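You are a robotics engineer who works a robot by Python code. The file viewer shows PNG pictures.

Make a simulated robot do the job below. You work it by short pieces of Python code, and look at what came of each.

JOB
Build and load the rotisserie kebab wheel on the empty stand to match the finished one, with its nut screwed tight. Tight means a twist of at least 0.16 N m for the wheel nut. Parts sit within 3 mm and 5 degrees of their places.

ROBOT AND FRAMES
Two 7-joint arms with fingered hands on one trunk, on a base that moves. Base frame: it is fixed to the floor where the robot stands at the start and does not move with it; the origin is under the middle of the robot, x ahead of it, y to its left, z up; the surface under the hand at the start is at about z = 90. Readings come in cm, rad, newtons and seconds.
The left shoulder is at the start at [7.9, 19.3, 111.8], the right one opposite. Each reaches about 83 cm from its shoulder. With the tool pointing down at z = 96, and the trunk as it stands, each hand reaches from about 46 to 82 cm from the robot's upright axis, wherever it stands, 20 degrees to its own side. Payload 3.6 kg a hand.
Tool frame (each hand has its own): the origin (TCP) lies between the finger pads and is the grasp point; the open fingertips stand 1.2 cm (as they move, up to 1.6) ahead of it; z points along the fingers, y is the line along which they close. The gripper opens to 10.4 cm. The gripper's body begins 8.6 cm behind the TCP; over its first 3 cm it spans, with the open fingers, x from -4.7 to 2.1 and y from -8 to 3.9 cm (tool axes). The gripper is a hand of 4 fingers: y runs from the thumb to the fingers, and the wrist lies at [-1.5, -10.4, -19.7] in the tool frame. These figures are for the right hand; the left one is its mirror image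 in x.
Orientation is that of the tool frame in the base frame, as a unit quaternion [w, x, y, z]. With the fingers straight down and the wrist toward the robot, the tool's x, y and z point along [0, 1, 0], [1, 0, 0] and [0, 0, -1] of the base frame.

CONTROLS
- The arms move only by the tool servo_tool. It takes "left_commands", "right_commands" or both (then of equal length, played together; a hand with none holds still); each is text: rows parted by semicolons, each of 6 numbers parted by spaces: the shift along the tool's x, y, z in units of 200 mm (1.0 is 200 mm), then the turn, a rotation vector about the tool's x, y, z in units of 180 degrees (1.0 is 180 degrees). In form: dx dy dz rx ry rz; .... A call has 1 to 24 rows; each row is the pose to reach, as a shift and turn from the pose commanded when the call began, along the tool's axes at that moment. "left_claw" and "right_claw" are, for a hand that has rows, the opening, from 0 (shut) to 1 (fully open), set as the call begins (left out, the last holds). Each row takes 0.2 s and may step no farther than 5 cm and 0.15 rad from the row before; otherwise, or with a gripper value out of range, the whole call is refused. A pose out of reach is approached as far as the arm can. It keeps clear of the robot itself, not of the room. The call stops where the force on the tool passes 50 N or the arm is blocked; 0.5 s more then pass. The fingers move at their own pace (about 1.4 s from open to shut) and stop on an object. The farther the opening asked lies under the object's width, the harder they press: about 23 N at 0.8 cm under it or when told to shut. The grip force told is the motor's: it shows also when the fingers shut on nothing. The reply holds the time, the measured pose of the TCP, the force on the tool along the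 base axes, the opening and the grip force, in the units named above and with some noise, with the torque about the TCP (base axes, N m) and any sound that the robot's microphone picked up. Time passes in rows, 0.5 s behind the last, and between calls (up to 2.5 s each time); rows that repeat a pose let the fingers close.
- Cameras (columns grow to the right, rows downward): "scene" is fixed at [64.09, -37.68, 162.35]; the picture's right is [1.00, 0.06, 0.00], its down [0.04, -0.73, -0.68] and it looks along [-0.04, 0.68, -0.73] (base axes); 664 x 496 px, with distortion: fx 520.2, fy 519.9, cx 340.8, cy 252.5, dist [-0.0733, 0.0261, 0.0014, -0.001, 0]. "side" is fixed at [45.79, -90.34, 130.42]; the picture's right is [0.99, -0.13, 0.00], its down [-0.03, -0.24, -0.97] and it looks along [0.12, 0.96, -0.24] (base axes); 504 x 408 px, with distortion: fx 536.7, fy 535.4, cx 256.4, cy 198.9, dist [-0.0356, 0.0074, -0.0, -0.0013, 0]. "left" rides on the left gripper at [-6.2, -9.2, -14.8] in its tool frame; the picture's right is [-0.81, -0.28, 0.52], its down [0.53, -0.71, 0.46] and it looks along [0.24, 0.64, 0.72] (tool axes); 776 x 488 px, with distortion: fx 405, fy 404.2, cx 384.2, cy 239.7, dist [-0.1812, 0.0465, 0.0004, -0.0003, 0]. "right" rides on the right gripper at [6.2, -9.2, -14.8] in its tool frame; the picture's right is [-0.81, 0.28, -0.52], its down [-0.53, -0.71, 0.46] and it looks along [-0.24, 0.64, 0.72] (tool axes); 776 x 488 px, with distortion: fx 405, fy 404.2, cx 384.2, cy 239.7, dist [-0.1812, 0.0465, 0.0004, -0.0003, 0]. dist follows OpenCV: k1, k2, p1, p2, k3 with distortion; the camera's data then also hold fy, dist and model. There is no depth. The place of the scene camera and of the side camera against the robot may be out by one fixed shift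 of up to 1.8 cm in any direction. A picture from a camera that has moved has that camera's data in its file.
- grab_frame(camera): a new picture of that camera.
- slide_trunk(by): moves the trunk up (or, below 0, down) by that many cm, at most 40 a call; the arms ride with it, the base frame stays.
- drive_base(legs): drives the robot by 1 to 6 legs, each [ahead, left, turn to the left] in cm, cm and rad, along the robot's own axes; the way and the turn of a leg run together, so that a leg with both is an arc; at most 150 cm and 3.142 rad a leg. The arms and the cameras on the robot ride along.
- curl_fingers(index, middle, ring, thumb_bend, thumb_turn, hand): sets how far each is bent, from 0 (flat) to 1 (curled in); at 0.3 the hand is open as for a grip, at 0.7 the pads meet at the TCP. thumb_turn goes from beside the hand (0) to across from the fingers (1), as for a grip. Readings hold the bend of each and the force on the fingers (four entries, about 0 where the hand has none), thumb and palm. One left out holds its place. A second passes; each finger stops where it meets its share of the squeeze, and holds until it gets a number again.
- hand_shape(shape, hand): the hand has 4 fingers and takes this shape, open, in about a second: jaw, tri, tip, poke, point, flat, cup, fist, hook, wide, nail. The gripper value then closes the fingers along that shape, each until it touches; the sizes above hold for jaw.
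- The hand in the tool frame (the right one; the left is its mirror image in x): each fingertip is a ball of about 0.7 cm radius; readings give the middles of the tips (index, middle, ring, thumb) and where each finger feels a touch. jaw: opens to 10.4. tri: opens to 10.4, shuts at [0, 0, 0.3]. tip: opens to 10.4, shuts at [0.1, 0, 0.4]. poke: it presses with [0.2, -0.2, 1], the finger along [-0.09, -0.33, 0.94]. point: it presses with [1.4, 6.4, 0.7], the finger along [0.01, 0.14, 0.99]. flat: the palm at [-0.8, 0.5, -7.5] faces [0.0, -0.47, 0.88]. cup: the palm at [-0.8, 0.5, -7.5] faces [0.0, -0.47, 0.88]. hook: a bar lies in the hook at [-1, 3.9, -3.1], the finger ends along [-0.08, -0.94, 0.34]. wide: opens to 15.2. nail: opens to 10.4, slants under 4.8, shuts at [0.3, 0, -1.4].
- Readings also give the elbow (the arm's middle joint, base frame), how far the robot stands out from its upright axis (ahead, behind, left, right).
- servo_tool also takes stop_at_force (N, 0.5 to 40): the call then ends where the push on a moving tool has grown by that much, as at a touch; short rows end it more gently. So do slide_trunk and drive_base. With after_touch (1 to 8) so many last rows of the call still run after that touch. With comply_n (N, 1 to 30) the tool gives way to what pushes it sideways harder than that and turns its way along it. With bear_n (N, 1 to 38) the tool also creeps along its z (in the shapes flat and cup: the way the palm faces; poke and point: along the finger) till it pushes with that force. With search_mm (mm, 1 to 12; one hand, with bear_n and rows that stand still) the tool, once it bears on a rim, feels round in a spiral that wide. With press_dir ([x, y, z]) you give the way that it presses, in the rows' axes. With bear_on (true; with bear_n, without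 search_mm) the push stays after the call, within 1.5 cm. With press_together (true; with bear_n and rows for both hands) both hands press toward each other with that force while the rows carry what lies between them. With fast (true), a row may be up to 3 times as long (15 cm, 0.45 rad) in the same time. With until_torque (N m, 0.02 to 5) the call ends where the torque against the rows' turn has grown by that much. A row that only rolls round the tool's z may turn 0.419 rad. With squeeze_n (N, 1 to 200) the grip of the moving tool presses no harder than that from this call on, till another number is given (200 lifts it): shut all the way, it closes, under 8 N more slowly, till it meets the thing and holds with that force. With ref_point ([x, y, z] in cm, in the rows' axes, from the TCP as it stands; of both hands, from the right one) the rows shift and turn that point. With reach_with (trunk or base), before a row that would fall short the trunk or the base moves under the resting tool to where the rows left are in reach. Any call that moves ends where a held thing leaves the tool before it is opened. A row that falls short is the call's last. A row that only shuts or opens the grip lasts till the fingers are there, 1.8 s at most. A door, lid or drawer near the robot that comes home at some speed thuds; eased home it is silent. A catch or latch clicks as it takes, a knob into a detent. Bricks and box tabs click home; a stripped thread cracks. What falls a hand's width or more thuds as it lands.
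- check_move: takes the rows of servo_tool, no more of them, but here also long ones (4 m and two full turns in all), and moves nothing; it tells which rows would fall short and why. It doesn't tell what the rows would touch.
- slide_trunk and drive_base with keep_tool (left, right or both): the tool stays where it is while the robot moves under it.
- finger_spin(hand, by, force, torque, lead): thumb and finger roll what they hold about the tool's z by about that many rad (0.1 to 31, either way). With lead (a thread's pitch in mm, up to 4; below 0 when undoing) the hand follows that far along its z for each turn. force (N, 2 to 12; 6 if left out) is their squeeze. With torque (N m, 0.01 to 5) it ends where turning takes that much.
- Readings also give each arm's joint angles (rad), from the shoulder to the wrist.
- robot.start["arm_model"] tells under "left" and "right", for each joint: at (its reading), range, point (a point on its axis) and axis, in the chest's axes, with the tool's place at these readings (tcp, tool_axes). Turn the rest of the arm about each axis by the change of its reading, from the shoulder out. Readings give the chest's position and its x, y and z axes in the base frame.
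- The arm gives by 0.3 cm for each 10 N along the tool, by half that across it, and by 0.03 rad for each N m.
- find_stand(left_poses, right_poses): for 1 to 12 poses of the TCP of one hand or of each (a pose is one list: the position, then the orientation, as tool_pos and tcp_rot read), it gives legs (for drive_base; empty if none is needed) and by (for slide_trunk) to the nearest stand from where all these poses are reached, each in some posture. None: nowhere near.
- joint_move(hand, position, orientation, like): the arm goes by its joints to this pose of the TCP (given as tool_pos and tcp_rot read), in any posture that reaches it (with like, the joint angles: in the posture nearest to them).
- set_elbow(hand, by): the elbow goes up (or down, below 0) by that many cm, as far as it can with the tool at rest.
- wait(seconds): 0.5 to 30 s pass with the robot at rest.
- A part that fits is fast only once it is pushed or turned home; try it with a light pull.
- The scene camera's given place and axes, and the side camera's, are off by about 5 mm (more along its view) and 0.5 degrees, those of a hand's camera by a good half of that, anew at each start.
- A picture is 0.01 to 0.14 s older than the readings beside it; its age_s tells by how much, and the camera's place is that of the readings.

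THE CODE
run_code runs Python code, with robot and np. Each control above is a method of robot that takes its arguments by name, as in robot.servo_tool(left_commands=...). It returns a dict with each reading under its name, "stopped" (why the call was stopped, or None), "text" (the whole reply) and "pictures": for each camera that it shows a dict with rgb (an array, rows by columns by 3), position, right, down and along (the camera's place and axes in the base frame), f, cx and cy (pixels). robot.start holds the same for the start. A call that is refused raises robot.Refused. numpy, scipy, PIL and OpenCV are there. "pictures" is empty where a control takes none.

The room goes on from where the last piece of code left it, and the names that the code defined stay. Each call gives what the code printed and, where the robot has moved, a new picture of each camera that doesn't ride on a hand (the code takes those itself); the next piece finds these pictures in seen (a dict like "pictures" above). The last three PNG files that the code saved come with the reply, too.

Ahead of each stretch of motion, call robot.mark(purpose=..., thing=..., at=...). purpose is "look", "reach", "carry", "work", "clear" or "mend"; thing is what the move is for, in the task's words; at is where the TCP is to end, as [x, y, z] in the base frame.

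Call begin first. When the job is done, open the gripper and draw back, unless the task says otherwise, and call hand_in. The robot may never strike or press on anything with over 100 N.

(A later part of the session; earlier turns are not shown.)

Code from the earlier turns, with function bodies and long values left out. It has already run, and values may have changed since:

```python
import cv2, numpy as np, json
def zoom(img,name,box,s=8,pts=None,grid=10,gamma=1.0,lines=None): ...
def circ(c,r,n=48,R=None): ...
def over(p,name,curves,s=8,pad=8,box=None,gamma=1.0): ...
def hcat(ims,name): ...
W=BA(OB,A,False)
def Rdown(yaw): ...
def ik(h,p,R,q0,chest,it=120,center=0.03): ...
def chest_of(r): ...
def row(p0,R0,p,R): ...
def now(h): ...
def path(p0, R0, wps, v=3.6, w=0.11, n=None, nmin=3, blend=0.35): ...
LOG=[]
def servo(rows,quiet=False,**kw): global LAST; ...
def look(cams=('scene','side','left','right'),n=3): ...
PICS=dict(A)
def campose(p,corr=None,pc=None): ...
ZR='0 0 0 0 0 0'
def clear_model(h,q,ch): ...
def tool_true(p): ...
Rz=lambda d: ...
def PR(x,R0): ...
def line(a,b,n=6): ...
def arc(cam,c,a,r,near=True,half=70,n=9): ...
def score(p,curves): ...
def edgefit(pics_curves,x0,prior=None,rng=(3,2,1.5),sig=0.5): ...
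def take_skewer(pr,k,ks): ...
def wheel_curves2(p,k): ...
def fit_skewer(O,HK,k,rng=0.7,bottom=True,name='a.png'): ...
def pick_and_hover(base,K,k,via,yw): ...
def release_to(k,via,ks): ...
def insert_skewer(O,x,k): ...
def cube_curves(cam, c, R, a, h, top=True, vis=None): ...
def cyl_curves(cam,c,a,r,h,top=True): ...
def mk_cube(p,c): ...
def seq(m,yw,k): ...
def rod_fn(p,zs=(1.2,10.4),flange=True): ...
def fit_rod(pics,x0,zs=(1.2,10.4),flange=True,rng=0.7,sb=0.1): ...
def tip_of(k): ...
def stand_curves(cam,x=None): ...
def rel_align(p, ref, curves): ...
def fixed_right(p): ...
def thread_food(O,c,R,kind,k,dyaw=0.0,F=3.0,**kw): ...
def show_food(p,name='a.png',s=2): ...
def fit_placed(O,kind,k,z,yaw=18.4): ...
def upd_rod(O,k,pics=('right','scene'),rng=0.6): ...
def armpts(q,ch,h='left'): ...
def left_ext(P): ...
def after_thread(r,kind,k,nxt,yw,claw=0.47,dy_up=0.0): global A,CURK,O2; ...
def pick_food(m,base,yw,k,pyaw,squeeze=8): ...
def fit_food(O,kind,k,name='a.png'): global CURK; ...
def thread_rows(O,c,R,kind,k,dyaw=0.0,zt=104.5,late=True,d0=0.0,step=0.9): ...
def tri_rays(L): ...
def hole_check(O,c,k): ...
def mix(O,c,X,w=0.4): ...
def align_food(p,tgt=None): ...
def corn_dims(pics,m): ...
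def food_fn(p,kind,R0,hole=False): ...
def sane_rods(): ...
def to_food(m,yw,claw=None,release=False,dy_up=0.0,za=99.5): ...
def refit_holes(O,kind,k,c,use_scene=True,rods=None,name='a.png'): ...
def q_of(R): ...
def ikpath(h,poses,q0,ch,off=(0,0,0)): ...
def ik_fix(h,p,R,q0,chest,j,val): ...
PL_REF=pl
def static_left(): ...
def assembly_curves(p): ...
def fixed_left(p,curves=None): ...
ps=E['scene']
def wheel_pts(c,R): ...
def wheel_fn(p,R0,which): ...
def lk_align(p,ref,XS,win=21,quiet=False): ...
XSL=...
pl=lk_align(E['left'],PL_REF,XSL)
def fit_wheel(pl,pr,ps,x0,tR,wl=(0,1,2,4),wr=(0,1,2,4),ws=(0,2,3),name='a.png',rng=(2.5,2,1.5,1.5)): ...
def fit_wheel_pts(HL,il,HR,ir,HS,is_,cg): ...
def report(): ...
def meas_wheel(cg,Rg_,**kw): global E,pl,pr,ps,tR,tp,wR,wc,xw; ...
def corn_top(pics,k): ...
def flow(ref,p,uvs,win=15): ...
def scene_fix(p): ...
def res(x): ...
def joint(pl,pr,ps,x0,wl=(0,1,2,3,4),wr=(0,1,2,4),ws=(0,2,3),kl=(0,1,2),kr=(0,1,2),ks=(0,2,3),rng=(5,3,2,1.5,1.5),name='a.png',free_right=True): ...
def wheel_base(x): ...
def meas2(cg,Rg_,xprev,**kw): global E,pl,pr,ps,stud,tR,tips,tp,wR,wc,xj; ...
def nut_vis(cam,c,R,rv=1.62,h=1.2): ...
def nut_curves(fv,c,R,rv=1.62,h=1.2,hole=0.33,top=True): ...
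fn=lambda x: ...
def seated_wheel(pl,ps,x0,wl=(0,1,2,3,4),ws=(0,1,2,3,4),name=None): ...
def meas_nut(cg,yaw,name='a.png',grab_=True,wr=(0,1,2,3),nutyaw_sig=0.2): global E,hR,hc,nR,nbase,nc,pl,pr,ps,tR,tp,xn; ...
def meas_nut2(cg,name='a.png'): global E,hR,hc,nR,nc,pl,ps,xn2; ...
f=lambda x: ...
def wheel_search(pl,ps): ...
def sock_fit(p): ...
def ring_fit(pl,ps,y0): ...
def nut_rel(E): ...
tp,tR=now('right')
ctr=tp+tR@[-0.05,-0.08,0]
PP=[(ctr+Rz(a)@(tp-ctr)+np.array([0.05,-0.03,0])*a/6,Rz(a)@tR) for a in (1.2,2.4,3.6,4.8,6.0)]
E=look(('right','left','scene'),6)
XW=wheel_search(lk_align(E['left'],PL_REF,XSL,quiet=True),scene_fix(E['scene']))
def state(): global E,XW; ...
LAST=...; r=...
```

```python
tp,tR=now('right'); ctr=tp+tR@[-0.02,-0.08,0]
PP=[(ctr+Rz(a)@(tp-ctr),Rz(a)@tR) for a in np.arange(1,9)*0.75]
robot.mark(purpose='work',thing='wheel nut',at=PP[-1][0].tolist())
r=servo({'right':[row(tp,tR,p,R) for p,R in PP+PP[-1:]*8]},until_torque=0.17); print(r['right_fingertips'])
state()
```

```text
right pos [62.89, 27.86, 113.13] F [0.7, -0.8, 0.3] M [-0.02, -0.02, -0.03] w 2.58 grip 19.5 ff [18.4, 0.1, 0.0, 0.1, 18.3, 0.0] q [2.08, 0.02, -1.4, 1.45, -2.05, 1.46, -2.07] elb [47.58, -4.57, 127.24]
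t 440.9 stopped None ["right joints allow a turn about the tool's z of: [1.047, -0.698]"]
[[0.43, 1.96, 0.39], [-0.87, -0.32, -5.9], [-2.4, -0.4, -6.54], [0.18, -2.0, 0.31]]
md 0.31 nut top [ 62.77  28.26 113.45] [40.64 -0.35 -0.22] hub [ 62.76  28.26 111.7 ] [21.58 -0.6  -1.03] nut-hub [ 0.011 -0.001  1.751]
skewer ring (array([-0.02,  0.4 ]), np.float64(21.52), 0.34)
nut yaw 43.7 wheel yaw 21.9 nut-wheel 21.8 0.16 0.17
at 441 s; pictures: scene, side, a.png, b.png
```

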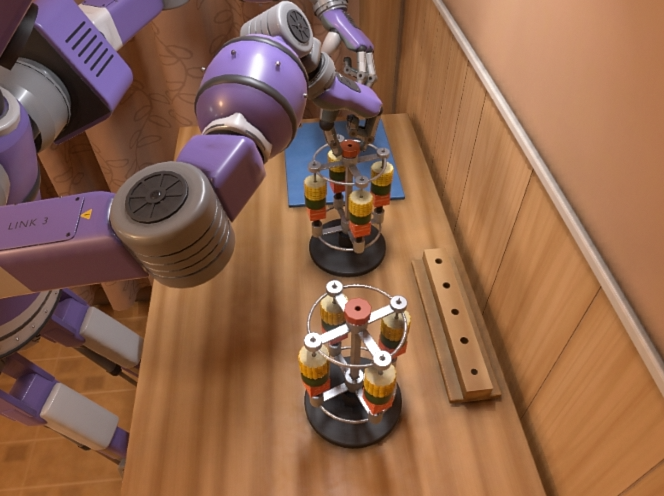

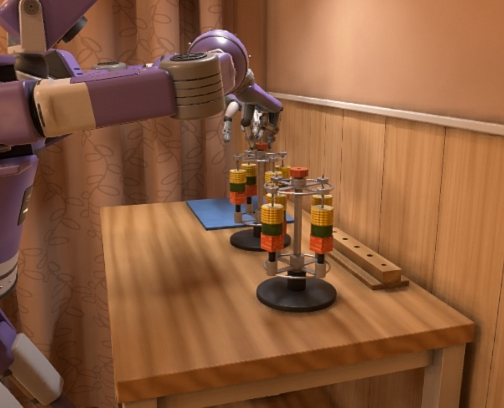

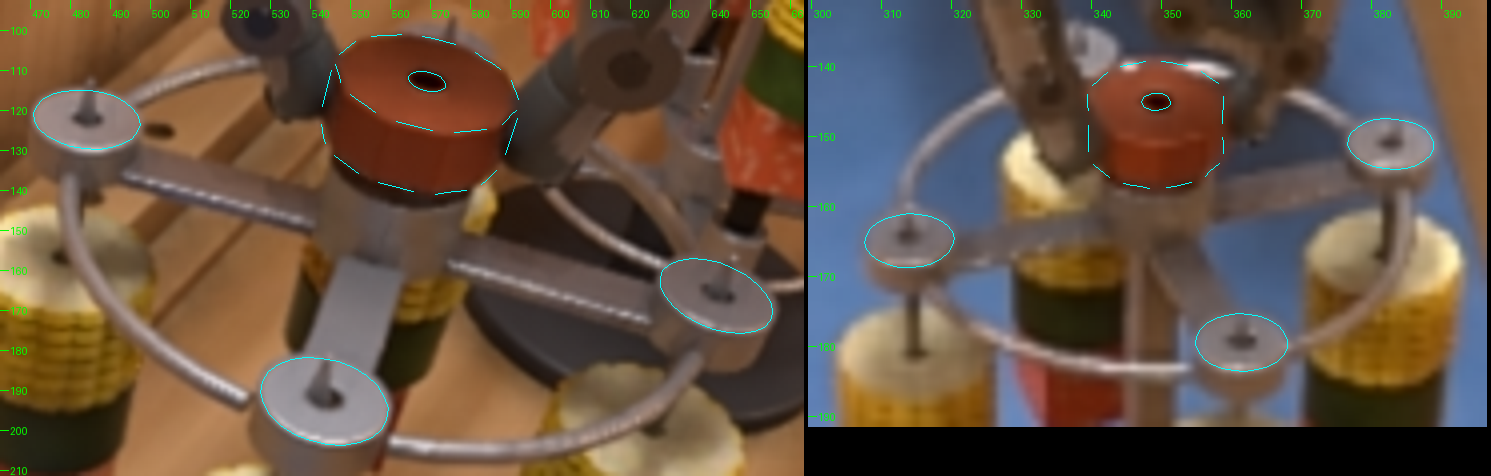

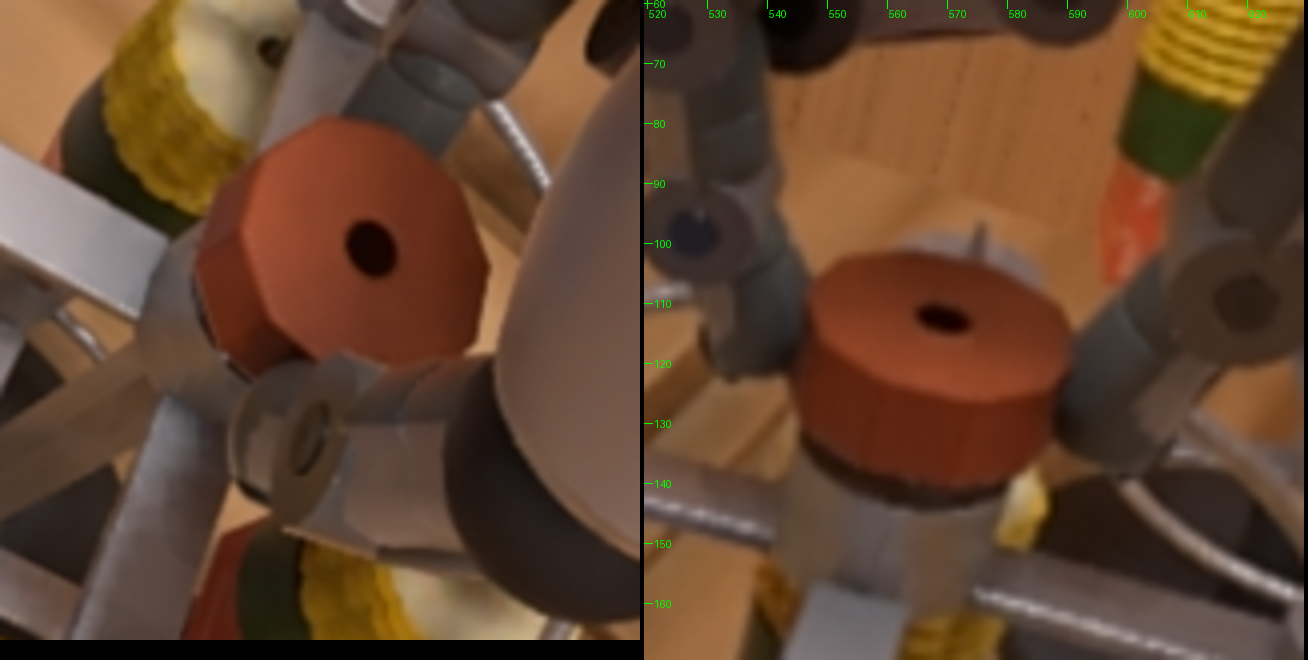

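```python
r=servo({'right':[ZR]*16},squeeze_n=5); print(r['right_fingertips'],r['right_touch'])
state()
```

```text
right pos [63.0, 28.01, 113.04] F [-0.2, 0.1, -0.3] M [-0.01, 0.01, -0.01] w 2.79 grip 4.9 ff [3.9, 0.1, 0.0, 0.0, 4.2, 0.0] q [2.08, 0.01, -1.4, 1.45, -2.05, 1.46, -2.07] elb [47.58, -4.57, 127.24]
t 444.2 stopped None ["right joints allow a turn about the tool's z of: [1.047, -0.698]"]
[[0.06, 2.01, 0.41], [-0.87, -0.32, -5.79], [-2.47, -0.55, -6.45], [0.1, -2.23, 0.27]] [[0.01, 1.47, 0.44], None, None, [0.05, -1.56, 0.31]]
md 0.28 nut top [ 62.91  28.06 113.45] [ 1.57  0.8  -0.29] hub [ 62.88  28.11 111.72] [12.01 -0.13 -0.47] nut-hub [ 0.024 -0.053  1.727]
skewer ring (array([0.07, 0.23]), np.float64(14.07), 0.27)
nut yaw 37.6 wheel yaw 12.5 nut-wheel 25.2 0.13 0.2
at 444 s; pictures: scene, side, a.png, b.png
```

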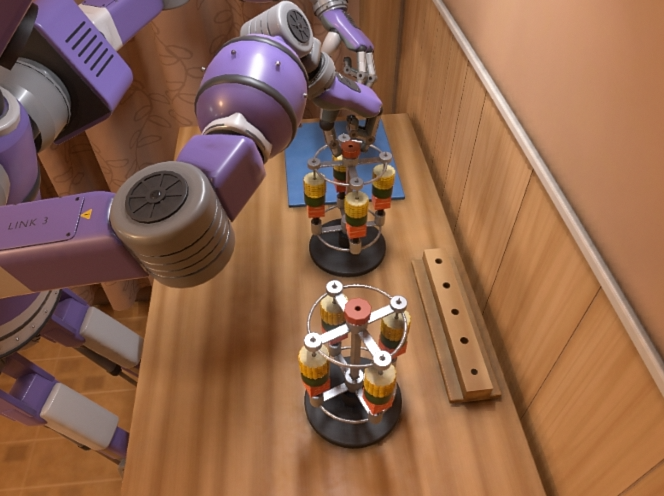

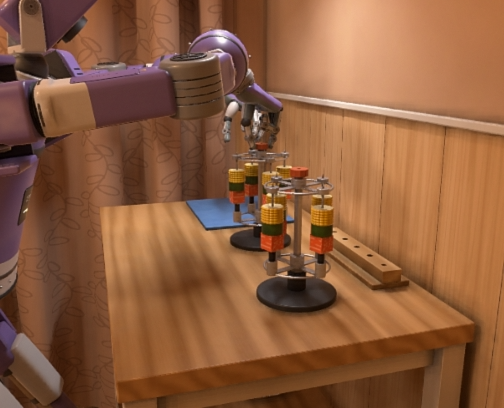

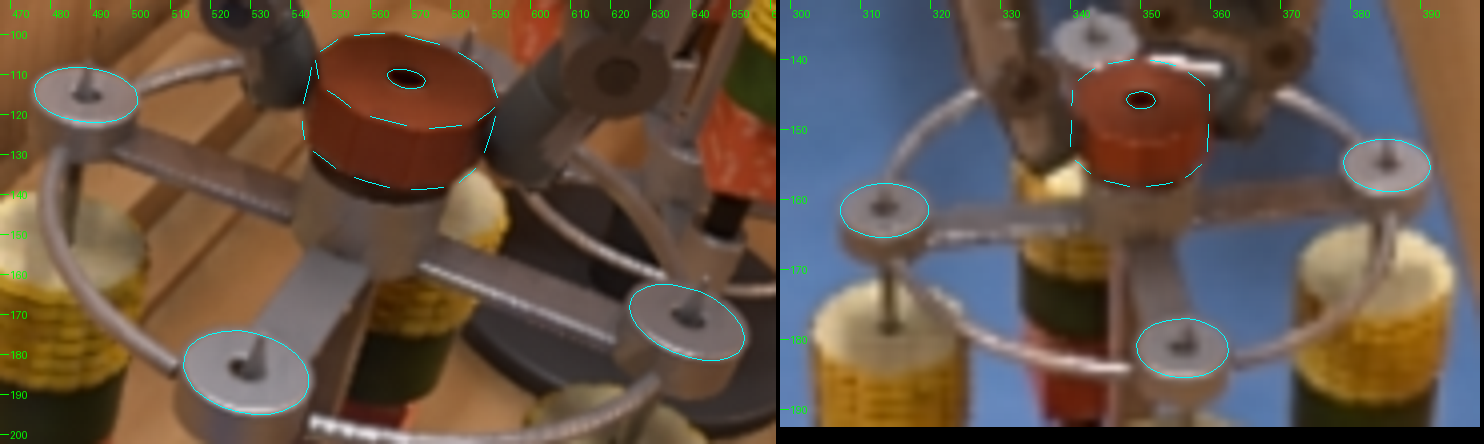

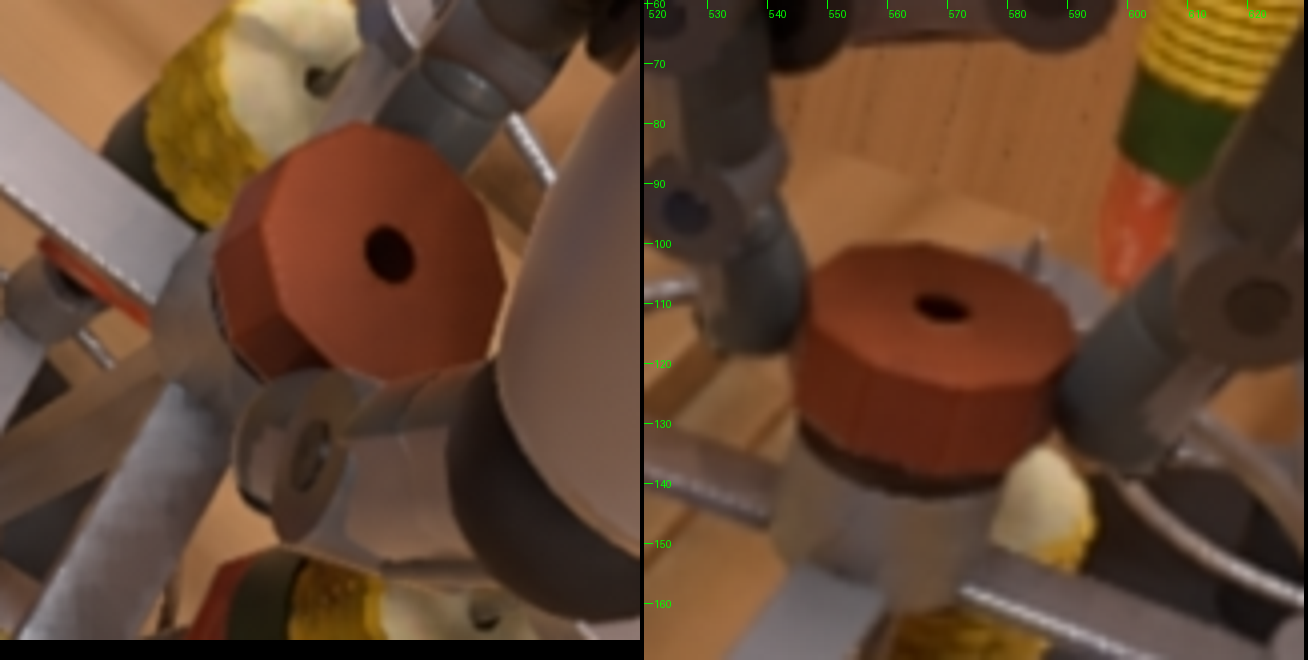

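```python
tp,tR=now('right'); ctr=tp+tR@[0.05,-0.08,0]
us=np.array([0.06,0.18,0.34,0.5,0.66,0.82,0.94,1.0])
PP=[(ctr+Rz(4.0*u)@(tp-ctr)+np.array([-0.05,-0.11,0])*u,Rz(4.0*u)@tR) for u in us]
robot.mark(purpose='work',thing='kebab wheel',at=PP[-1][0].tolist())
r=servo({'right':[row(tp,tR,p,R) for p,R in PP+PP[-1:]*2]},until_torque=0.1); print(r['right_fingertips'])
state()
```

```text
right pos [62.95, 27.94, 113.16] F [-1.1, -0.5, 0.4] M [0.01, 0.01, -0.05] w 2.67 grip 5.0 ff [4.4, 0.0, 0.0, 0.0, 4.5, 0.0] q [2.07, 0.03, -1.39, 1.46, -2.03, 1.43, -2.13] elb [47.4, -5.08, 126.92]
t 446.3 stopped None ["right joints allow a turn about the tool's z of: [1.047, -0.698]"]
[[0.06, 2.01, 0.41], [-0.87, -0.32, -5.79], [-2.47, -0.55, -6.45], [0.0, -2.16, 0.35]]
md 0.29 nut top [ 62.84  27.92 113.45] [39.38 -0.19  0.63] hub [ 62.83  27.98 111.72] [17.31 -0.4  -0.19] nut-hub [ 0.016 -0.058  1.73 ]
skewer ring (array([0.03, 0.12]), np.float64(19.13), 0.3)
nut yaw 41.7 wheel yaw 17.6 nut-wheel 24.1 0.22 0.2
at 446 s; pictures: scene, side, a.png, b.png
```

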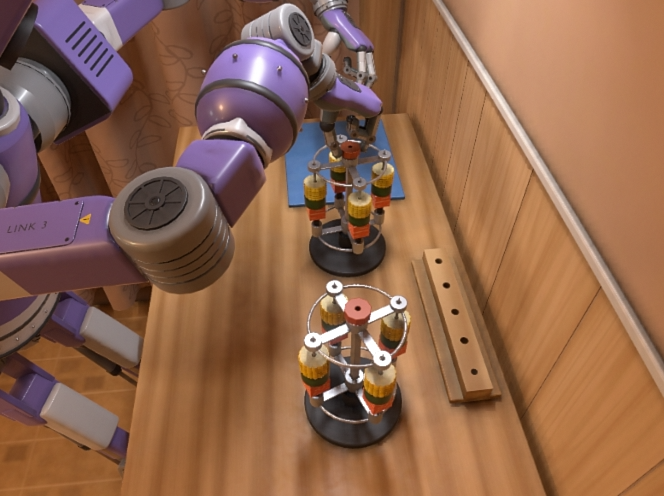

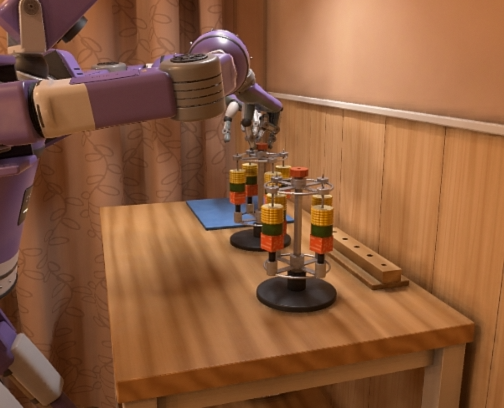

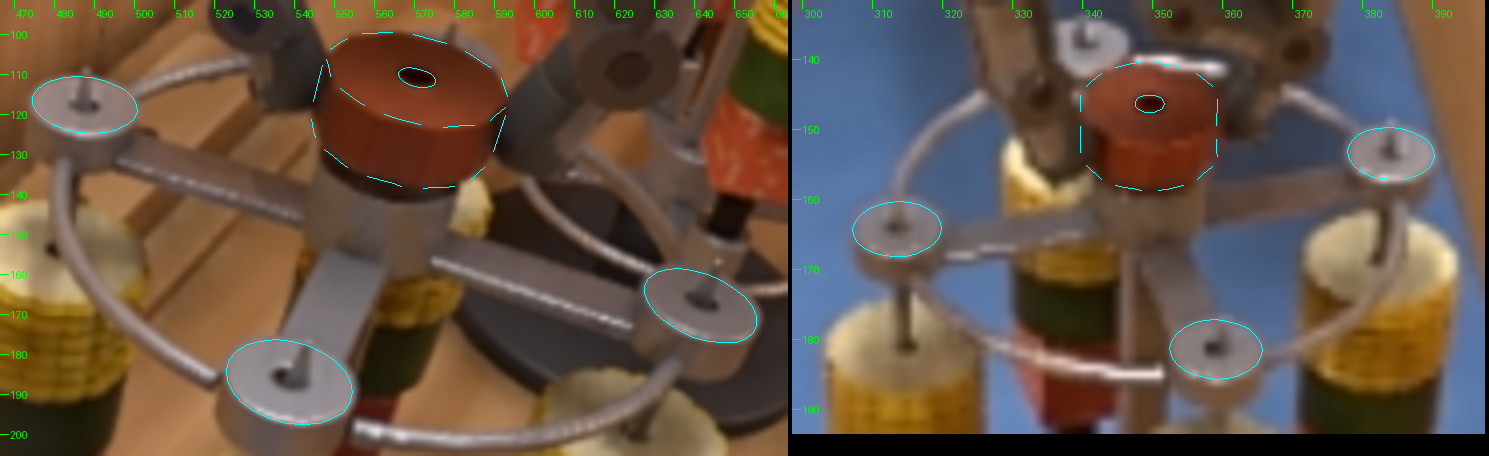

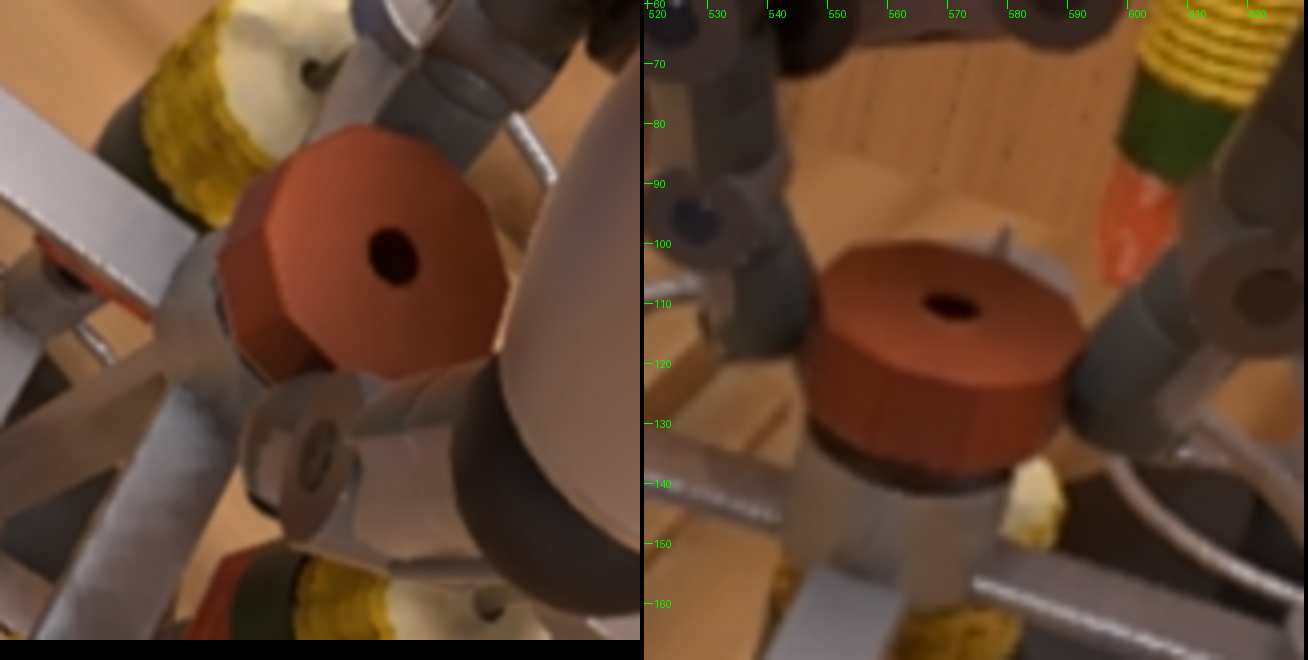

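```python
S=look(('scene','side'),8); ps_,pd=S['scene'],S['side']; pl_=E['left']
print({k:W[k].round(2).tolist() for k in ['Ra','Rb','Rc','Rd','Rnut']})
RB=np.array([W[k] for k in ['Ra','Rb','Rc','Rd']]); mc=RB.mean(0); my=np.degrees(np.arctan2(*(RB[0]-mc)[[1,0]]))%90
def top_fit(pics,c0,yaw0):
    def mk(p):
        cam=campose(p)[0]; z=np.array([0,0,1.])
        def fn(x):
            P=wheel_pts(x[:3],Rz(np.degrees(x[3]))); n=x[:3]+[0,0,x[4]]
            cv=[(circ(Q,1.0,20),0) for Q in P[:4]]+[arc(cam,Q-[0,0,0.8],z,1.0,True,60,8) for Q in P[:4]]
            return cv+[(circ(n,1.57,30),0),arc(cam,n-[0,0,1.22],z,1.57,True,70,14)]
        return fn
    fs=[(p,mk(p)) for p in pics]; x,sd,md=edgefit(fs,np.r_[c0,np.radians(yaw0),1.73],rng=(2.5,2,1.5,1.5)); print(x[:3].round(2),np.degrees(x[3]).round(1),'nut-hub',x[4].round(3),md); return [over(p,None,[q for q,_ in f(x)],5) for p,f in fs]
ims=top_fit([ps_,pd,PICS['Bl2']],mc+[0,0,0.72],my); hcat(ims,'a.png')
hcat([zoom(pd,None,(225,135,345,265),7,grid=0),zoom(pl_,None,(600,0,750,100),5,grid=0)],'b.png')
```

```text
{'Ra': [62.06, 1.96, 111.09], 'Rb': [70.06, 0.03, 111.09], 'Rc': [68.04, -7.92, 111.09], 'Rd': [60.1, -5.98, 111.09], 'Rnut': [65.07, -3.01, 113.49]}
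[ 65.05  -2.99 111.7 ] 31.2 nut-hub 1.78 0.3
at 446 s; pictures: a.png, b.png
```

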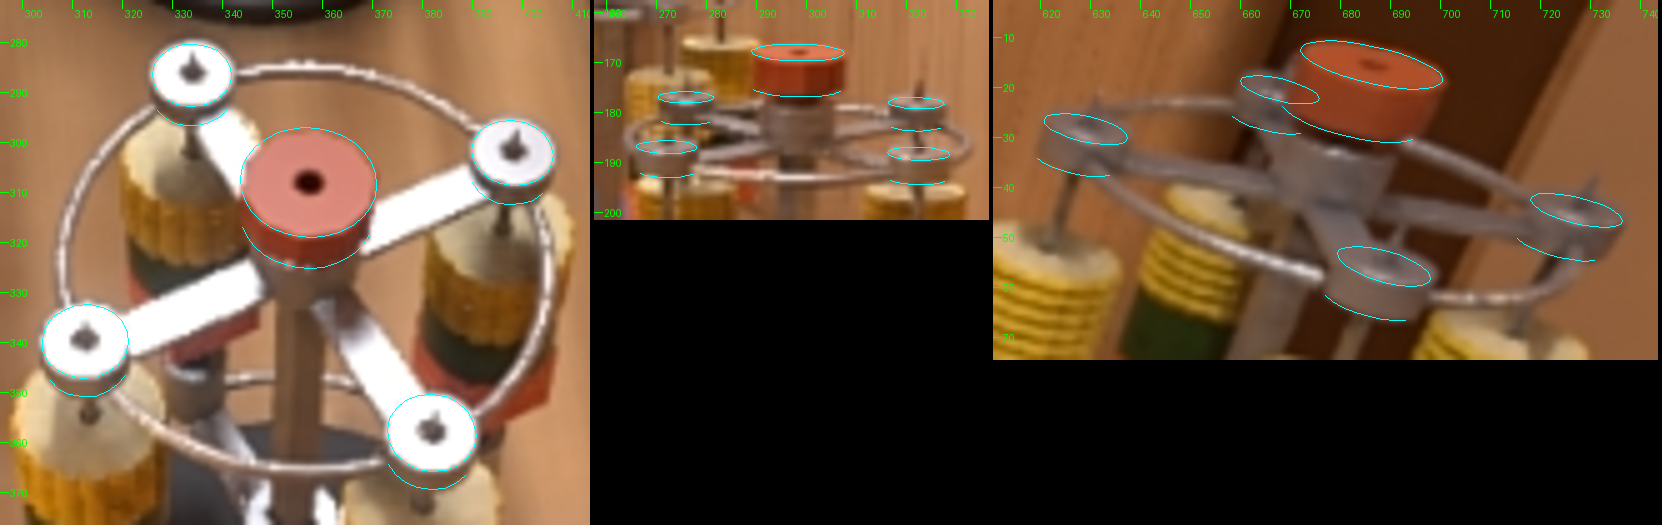

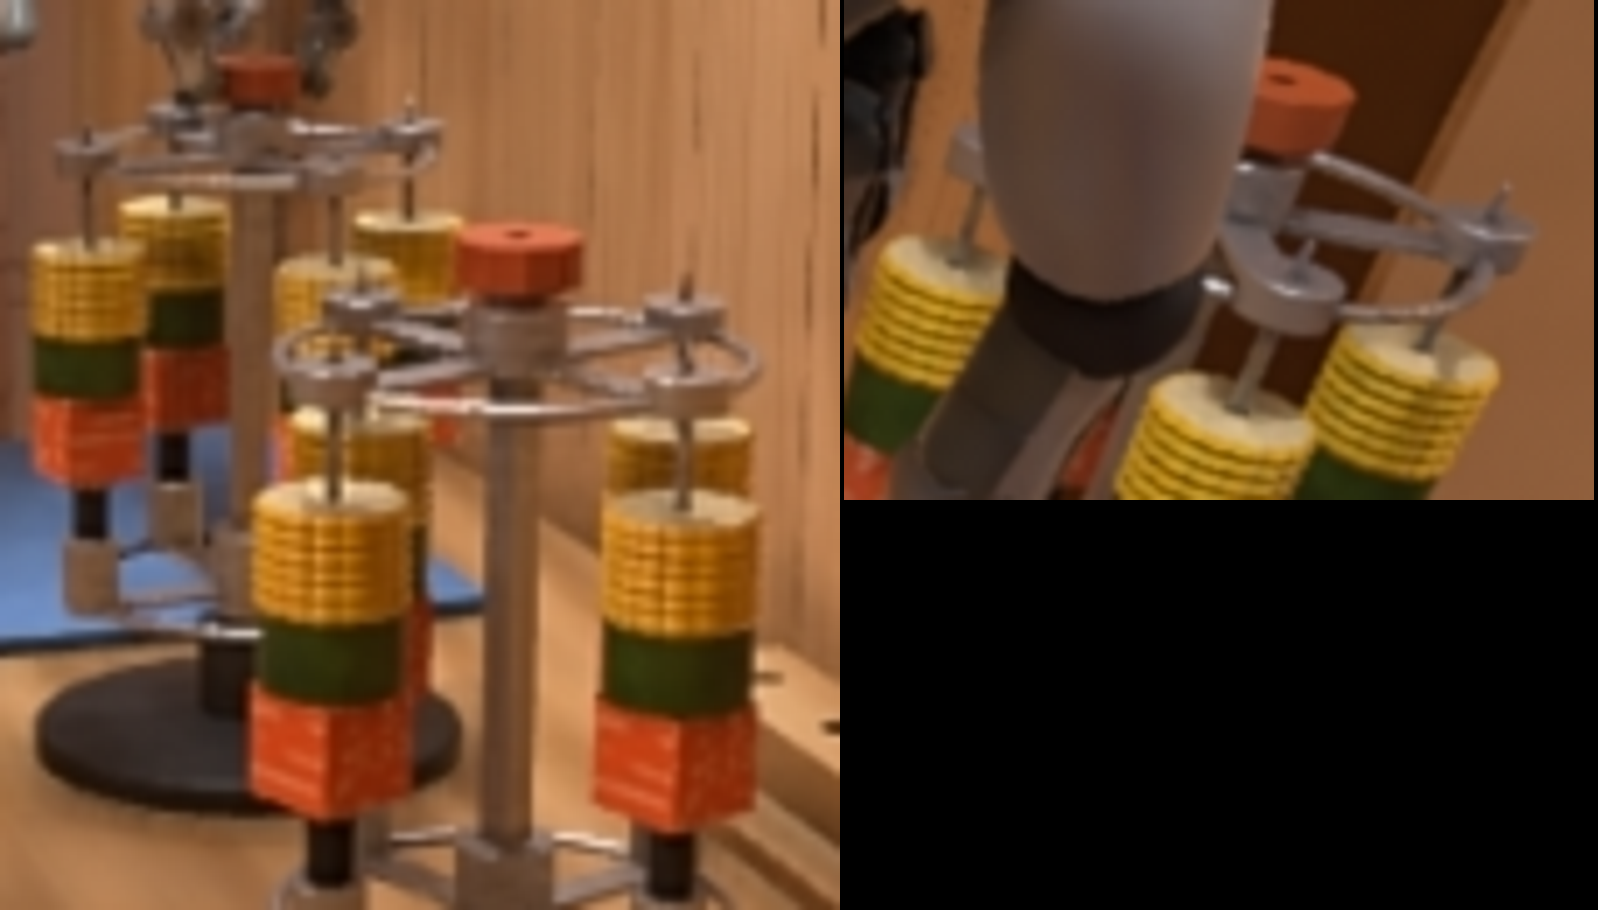

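```python
tp,tR=now('right'); pe=np.array([49.,15.,119.]); Re=Rdown(28)
q=np.array(LAST['right_joint angles']); ch=chest_of(LAST)
for p,R in [(tp+[0,0,5],tR),([56,21,119],Rdown(26)),(pe,Re)]:
    q,e1,e2,mg,P=ik('right',p,R,q,ch,center=0.0); print(round(e1,2),mg.min().round(2),clear_model('right',q,ch))
robot.mark(purpose='clear',thing='wheel nut',at=pe.tolist())
r=servo({'right':[ZR]},right_claw=0.46)
PP=path(tp,tR,[(tp+[0,0,6],tR),(pe,Re)],2.6,0.11,None,3,0.35)
rows=[row(tp,tR,p,R) for p,R in PP]; t=robot.check_move(right_commands='; '.join(rows))['text']; print(t[:60])
if 'fall short' not in t:
    r=servo({'right':rows+rows[-1:]},right_claw=0.6)
E=look(('right','left','scene','side'),8); pl=lk_align(E['left'],PL_REF,XSL,quiet=True); ps=scene_fix(E['scene'])
XW=wheel_search(pl,ps); meas_nut2(nc); print('skewer ring',ring_fit(pl,ps,0))
hcat([zoom(E['left'],None,(430,0,760,370),3,grid=0),zoom(E['side'],None,(215,130,350,320),5,grid=0)],'b.png')
```

```text
0.0 0.41 (array([16. , 18.7, 18.4, 15.5]), array([ 46.9,  -4.5, 129.7]))
0.0 0.42 (array([17.4, 19. , 19.2, 16.9]), array([ 46.6, -12.4, 129.6]))
0.0 0.33 (array([20. , 20.9, 21.4, 19.9]), array([ 45. , -18.3, 129.5]))
right pos [62.97, 27.93, 113.13] F [-0.4, 0.9, -0.6] M [0.03, 0.03, 0.01] w 4.69 grip 0.1 ff [0.0, 0.0, 0.0, 0.1, 0.1, 0.1] q [2.07, 0.03, -1.39, 1.46, -2.03, 1.43, -2.14] elb [47.4, -5.08, 126.92]
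t 447.7 stopped None ["right joints allow a turn about the tool's z of: [1.047, -0.698]"]
every row is in reach
right fingertips at the last pose, as 
right pos [49.15, 14.95, 118.94] F [-0.2, 0.2, -0.1] M [0.02, -0.04, 0.02] w 6.34 grip 0.1 ff [0.1, 0.0, 0.0, 0.0, 0.1, 0.0] q [2.15, 0.47, -1.17, 2.18, -1.76, 1.65, -1.93] elb [44.85, -18.88, 129.37]
t 450.6 stopped None ["right joints allow a turn about the tool's z of: [5.411, -0.873]"]
md 0.25 nut top [ 62.81  27.89 113.46] [40.72 -0.1  -0.19] hub [ 62.79  28.02 111.73] [17.59 -0.11  0.2 ] nut-hub [ 0.025 -0.124  1.732]
skewer ring (array([0.01, 0.11]), np.float64(19.2), 0.27)
Traceback (most recent call last):
  File "code161", line 13, in <module>
    hcat([zoom(E['left'],None,(430,0,760,370),3,grid=0),zoom(E['side'],None,(215,130,350,320),5,grid=0)],'b.png')
                                                             ~^^^^^^^^
KeyError: 'side'
at 451 s; pictures: scene, side, a.png, b.png
```

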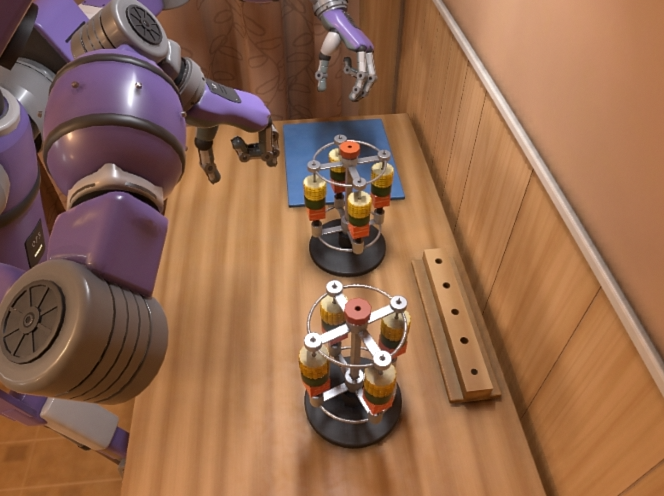

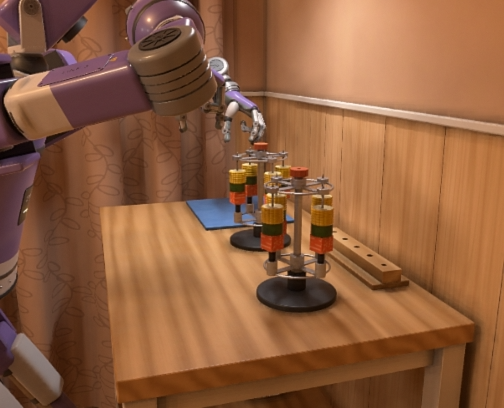

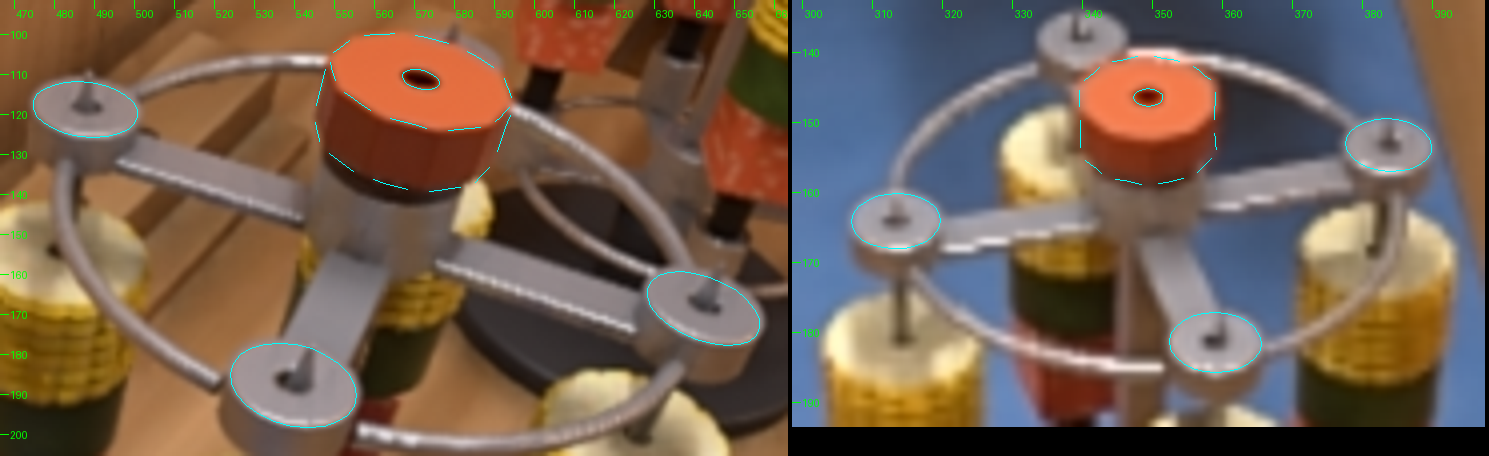

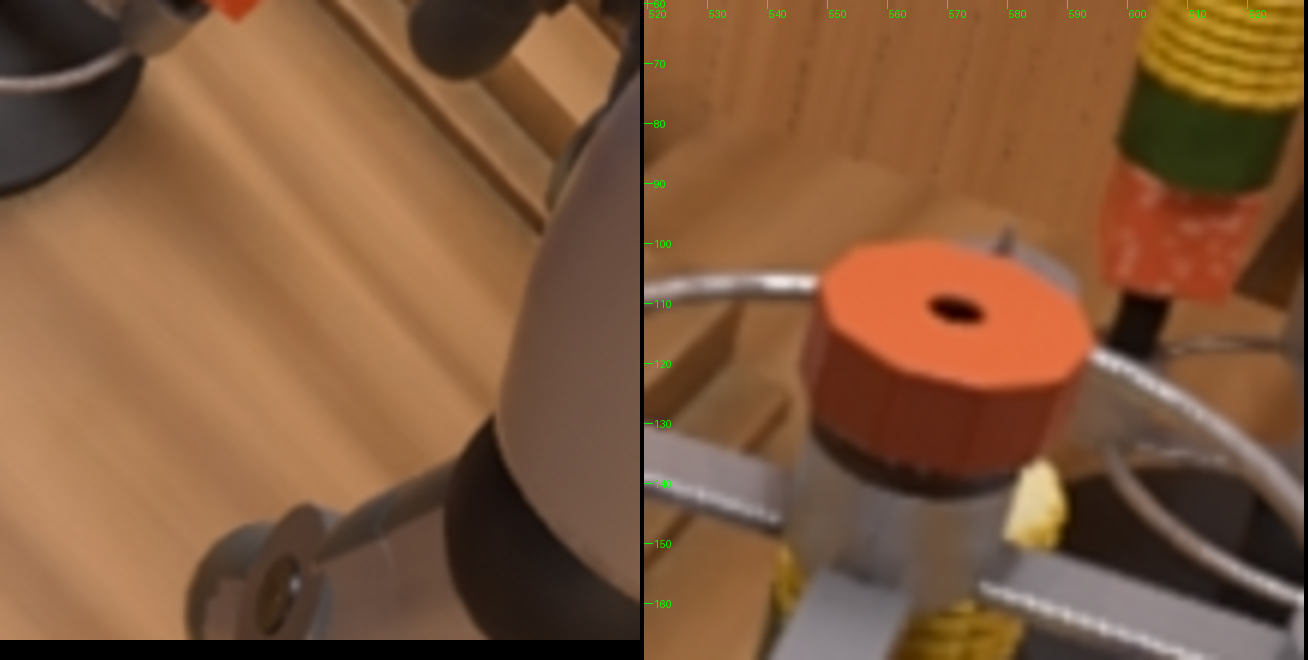

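```python
F=look(('right','left','scene','side'),8); pl=lk_align(F['left'],PL_REF,XSL,quiet=True); ps=scene_fix(F['scene']); pr=F['right']
def cube_fit(p,c0,yaw):
    cam=campose(p)[0]; R0=Rz(yaw); n=[R0@np.array(v,float) for v in ([1,0,0],[0,1,0],[-1,0,0],[0,-1,0])]; fv=[(cam-(c0+v*1.35))@v>2 for v in n]
    def fn(x):
        c=x[:3]; R=Rz(yaw+np.degrees(x[3])); n=[R@np.array(v,float) for v in ([1,0,0],[0,1,0],[-1,0,0],[0,-1,0])]; z=np.array([0,0,2.7]); cv=[]
        for i in range(4):
            p0=c+(n[i]+n[i-1])*1.355; p1=c+(n[i]+n[(i+1)%4])*1.355
            if fv[i]: cv.append((line(p0-z,p1-z,7),0))
            if fv[i] or fv[(i+1)%4]: cv.append((line(p1-0.35*z,p1-z,5),0))
        return cv
    return fn
ctr=np.array([62.83,27.96])
for k,ps_ in {0:(pl,ps),1:(pl,),2:(pl,ps),3:(ps,)}.items():
    a=np.radians(19.2+90*k); c0=np.r_[ctr+5.83*np.array([np.cos(a),np.sin(a)]),103.05]
    fs=[(p,cube_fit(p,c0,19.2)) for p in ps_]; x,sd,md=edgefit(fs,np.r_[c0,0],prior=lambda x:(x[:3]-c0)/0.1,rng=(2.5,2,1.5)); print('cube',k,x[:3].round(2),'yaw',round(19.2+np.degrees(x[3]),1),md)
hcat([zoom(pl,None,(430,0,760,370),3,grid=0),zoom(F['side'],None,(215,130,350,320),5,grid=0)],'a.png')
s0=robot.start['pictures']
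hcat([zoom(s0['scene']['rgb'],None,(270,110,520,450),2,grid=0),zoom(F['scene'],None,(270,110,520,450),2,grid=0),zoom(pr,None,(100,0,420,300),2,grid=0)],'b.png')
print([ (L['t'],l) for L in LOG for l in L['text'].split('\n') if any(w in l for w in ('leant','sound','thud','crack','struck','click','bump'))])
```

```text
cube 0 [ 68.24  29.9  103.07] yaw 17.5 0.18
cube 1 [ 60.93  33.47 103.09] yaw 19.9 0.18
cube 2 [ 57.32  26.08 103.04] yaw 15.9 0.29
cube 3 [ 64.73  22.39 102.99] yaw 22.0 0.13
[(158.9, 'the left forearm leant on something, up to 10 N')]
at 451 s; pictures: a.png, b.png
```

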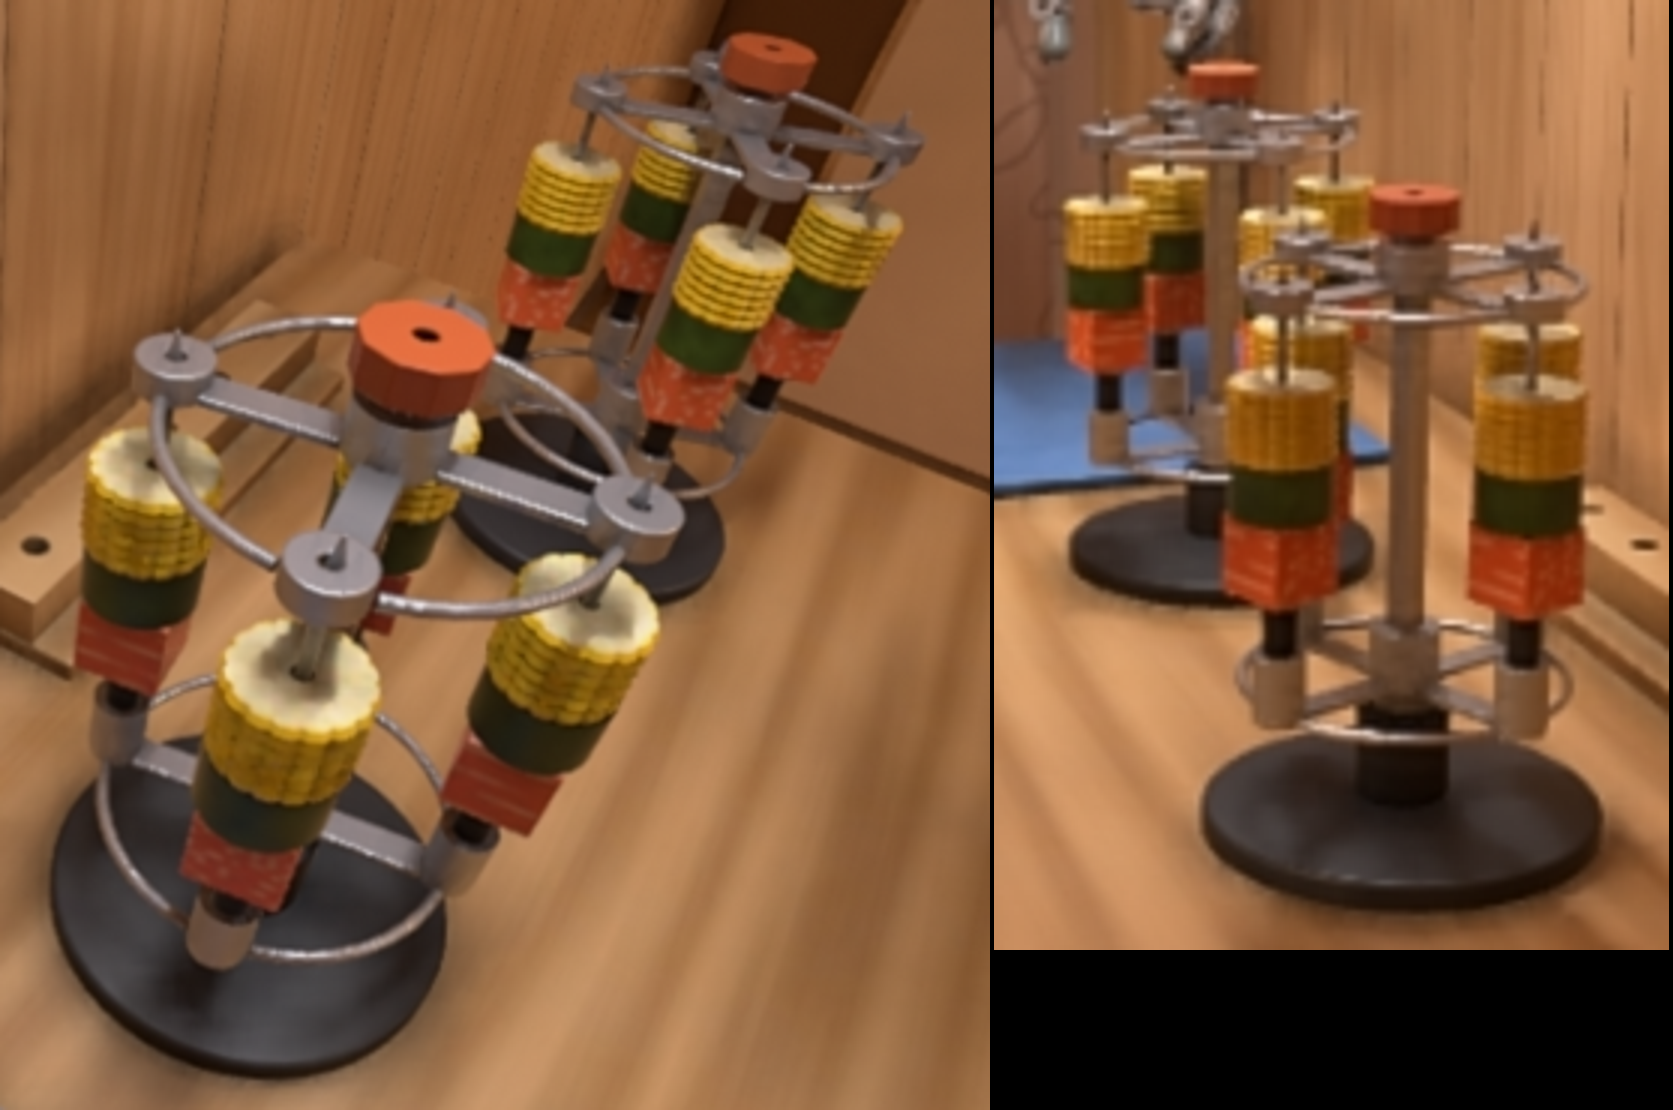

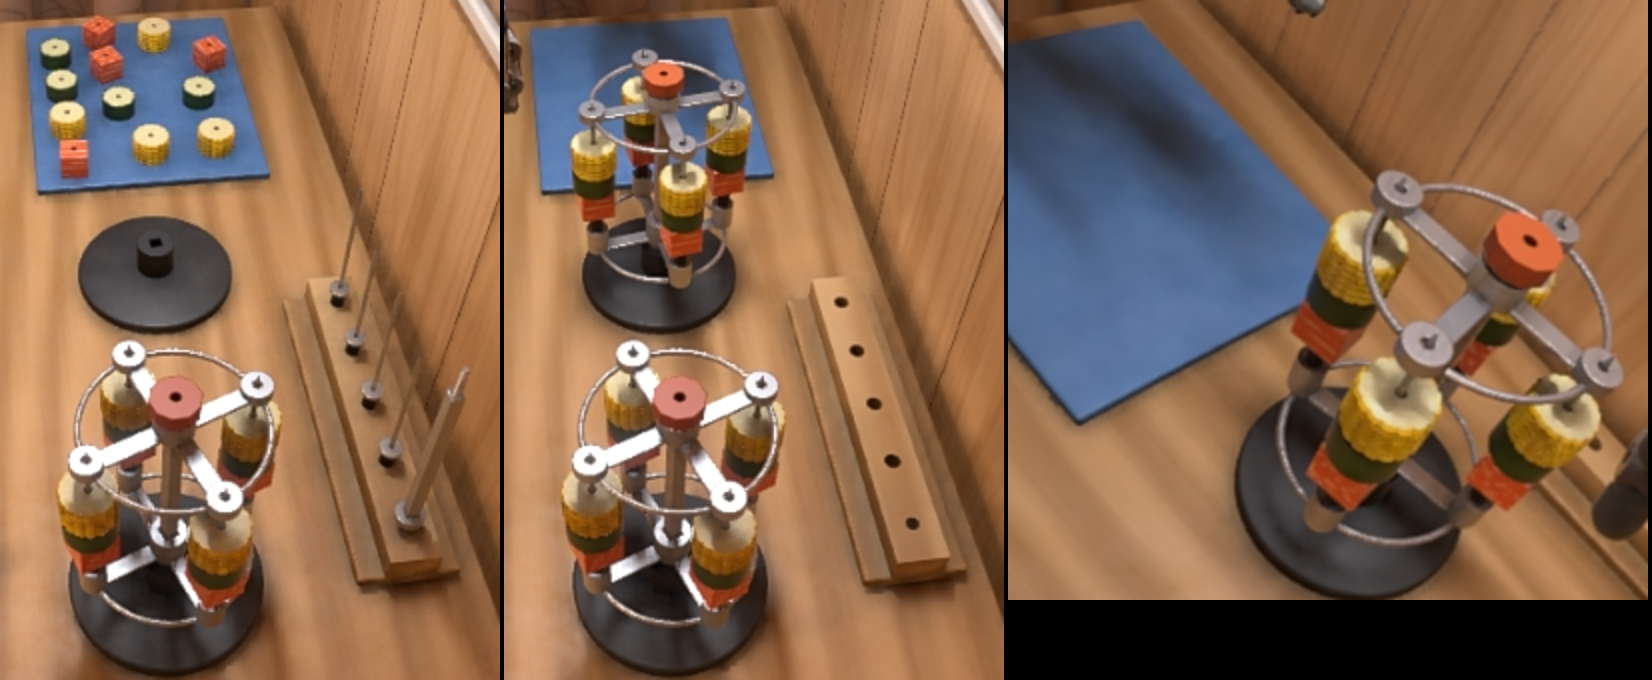

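Request:
hand_in()

```text
Handed in.
```

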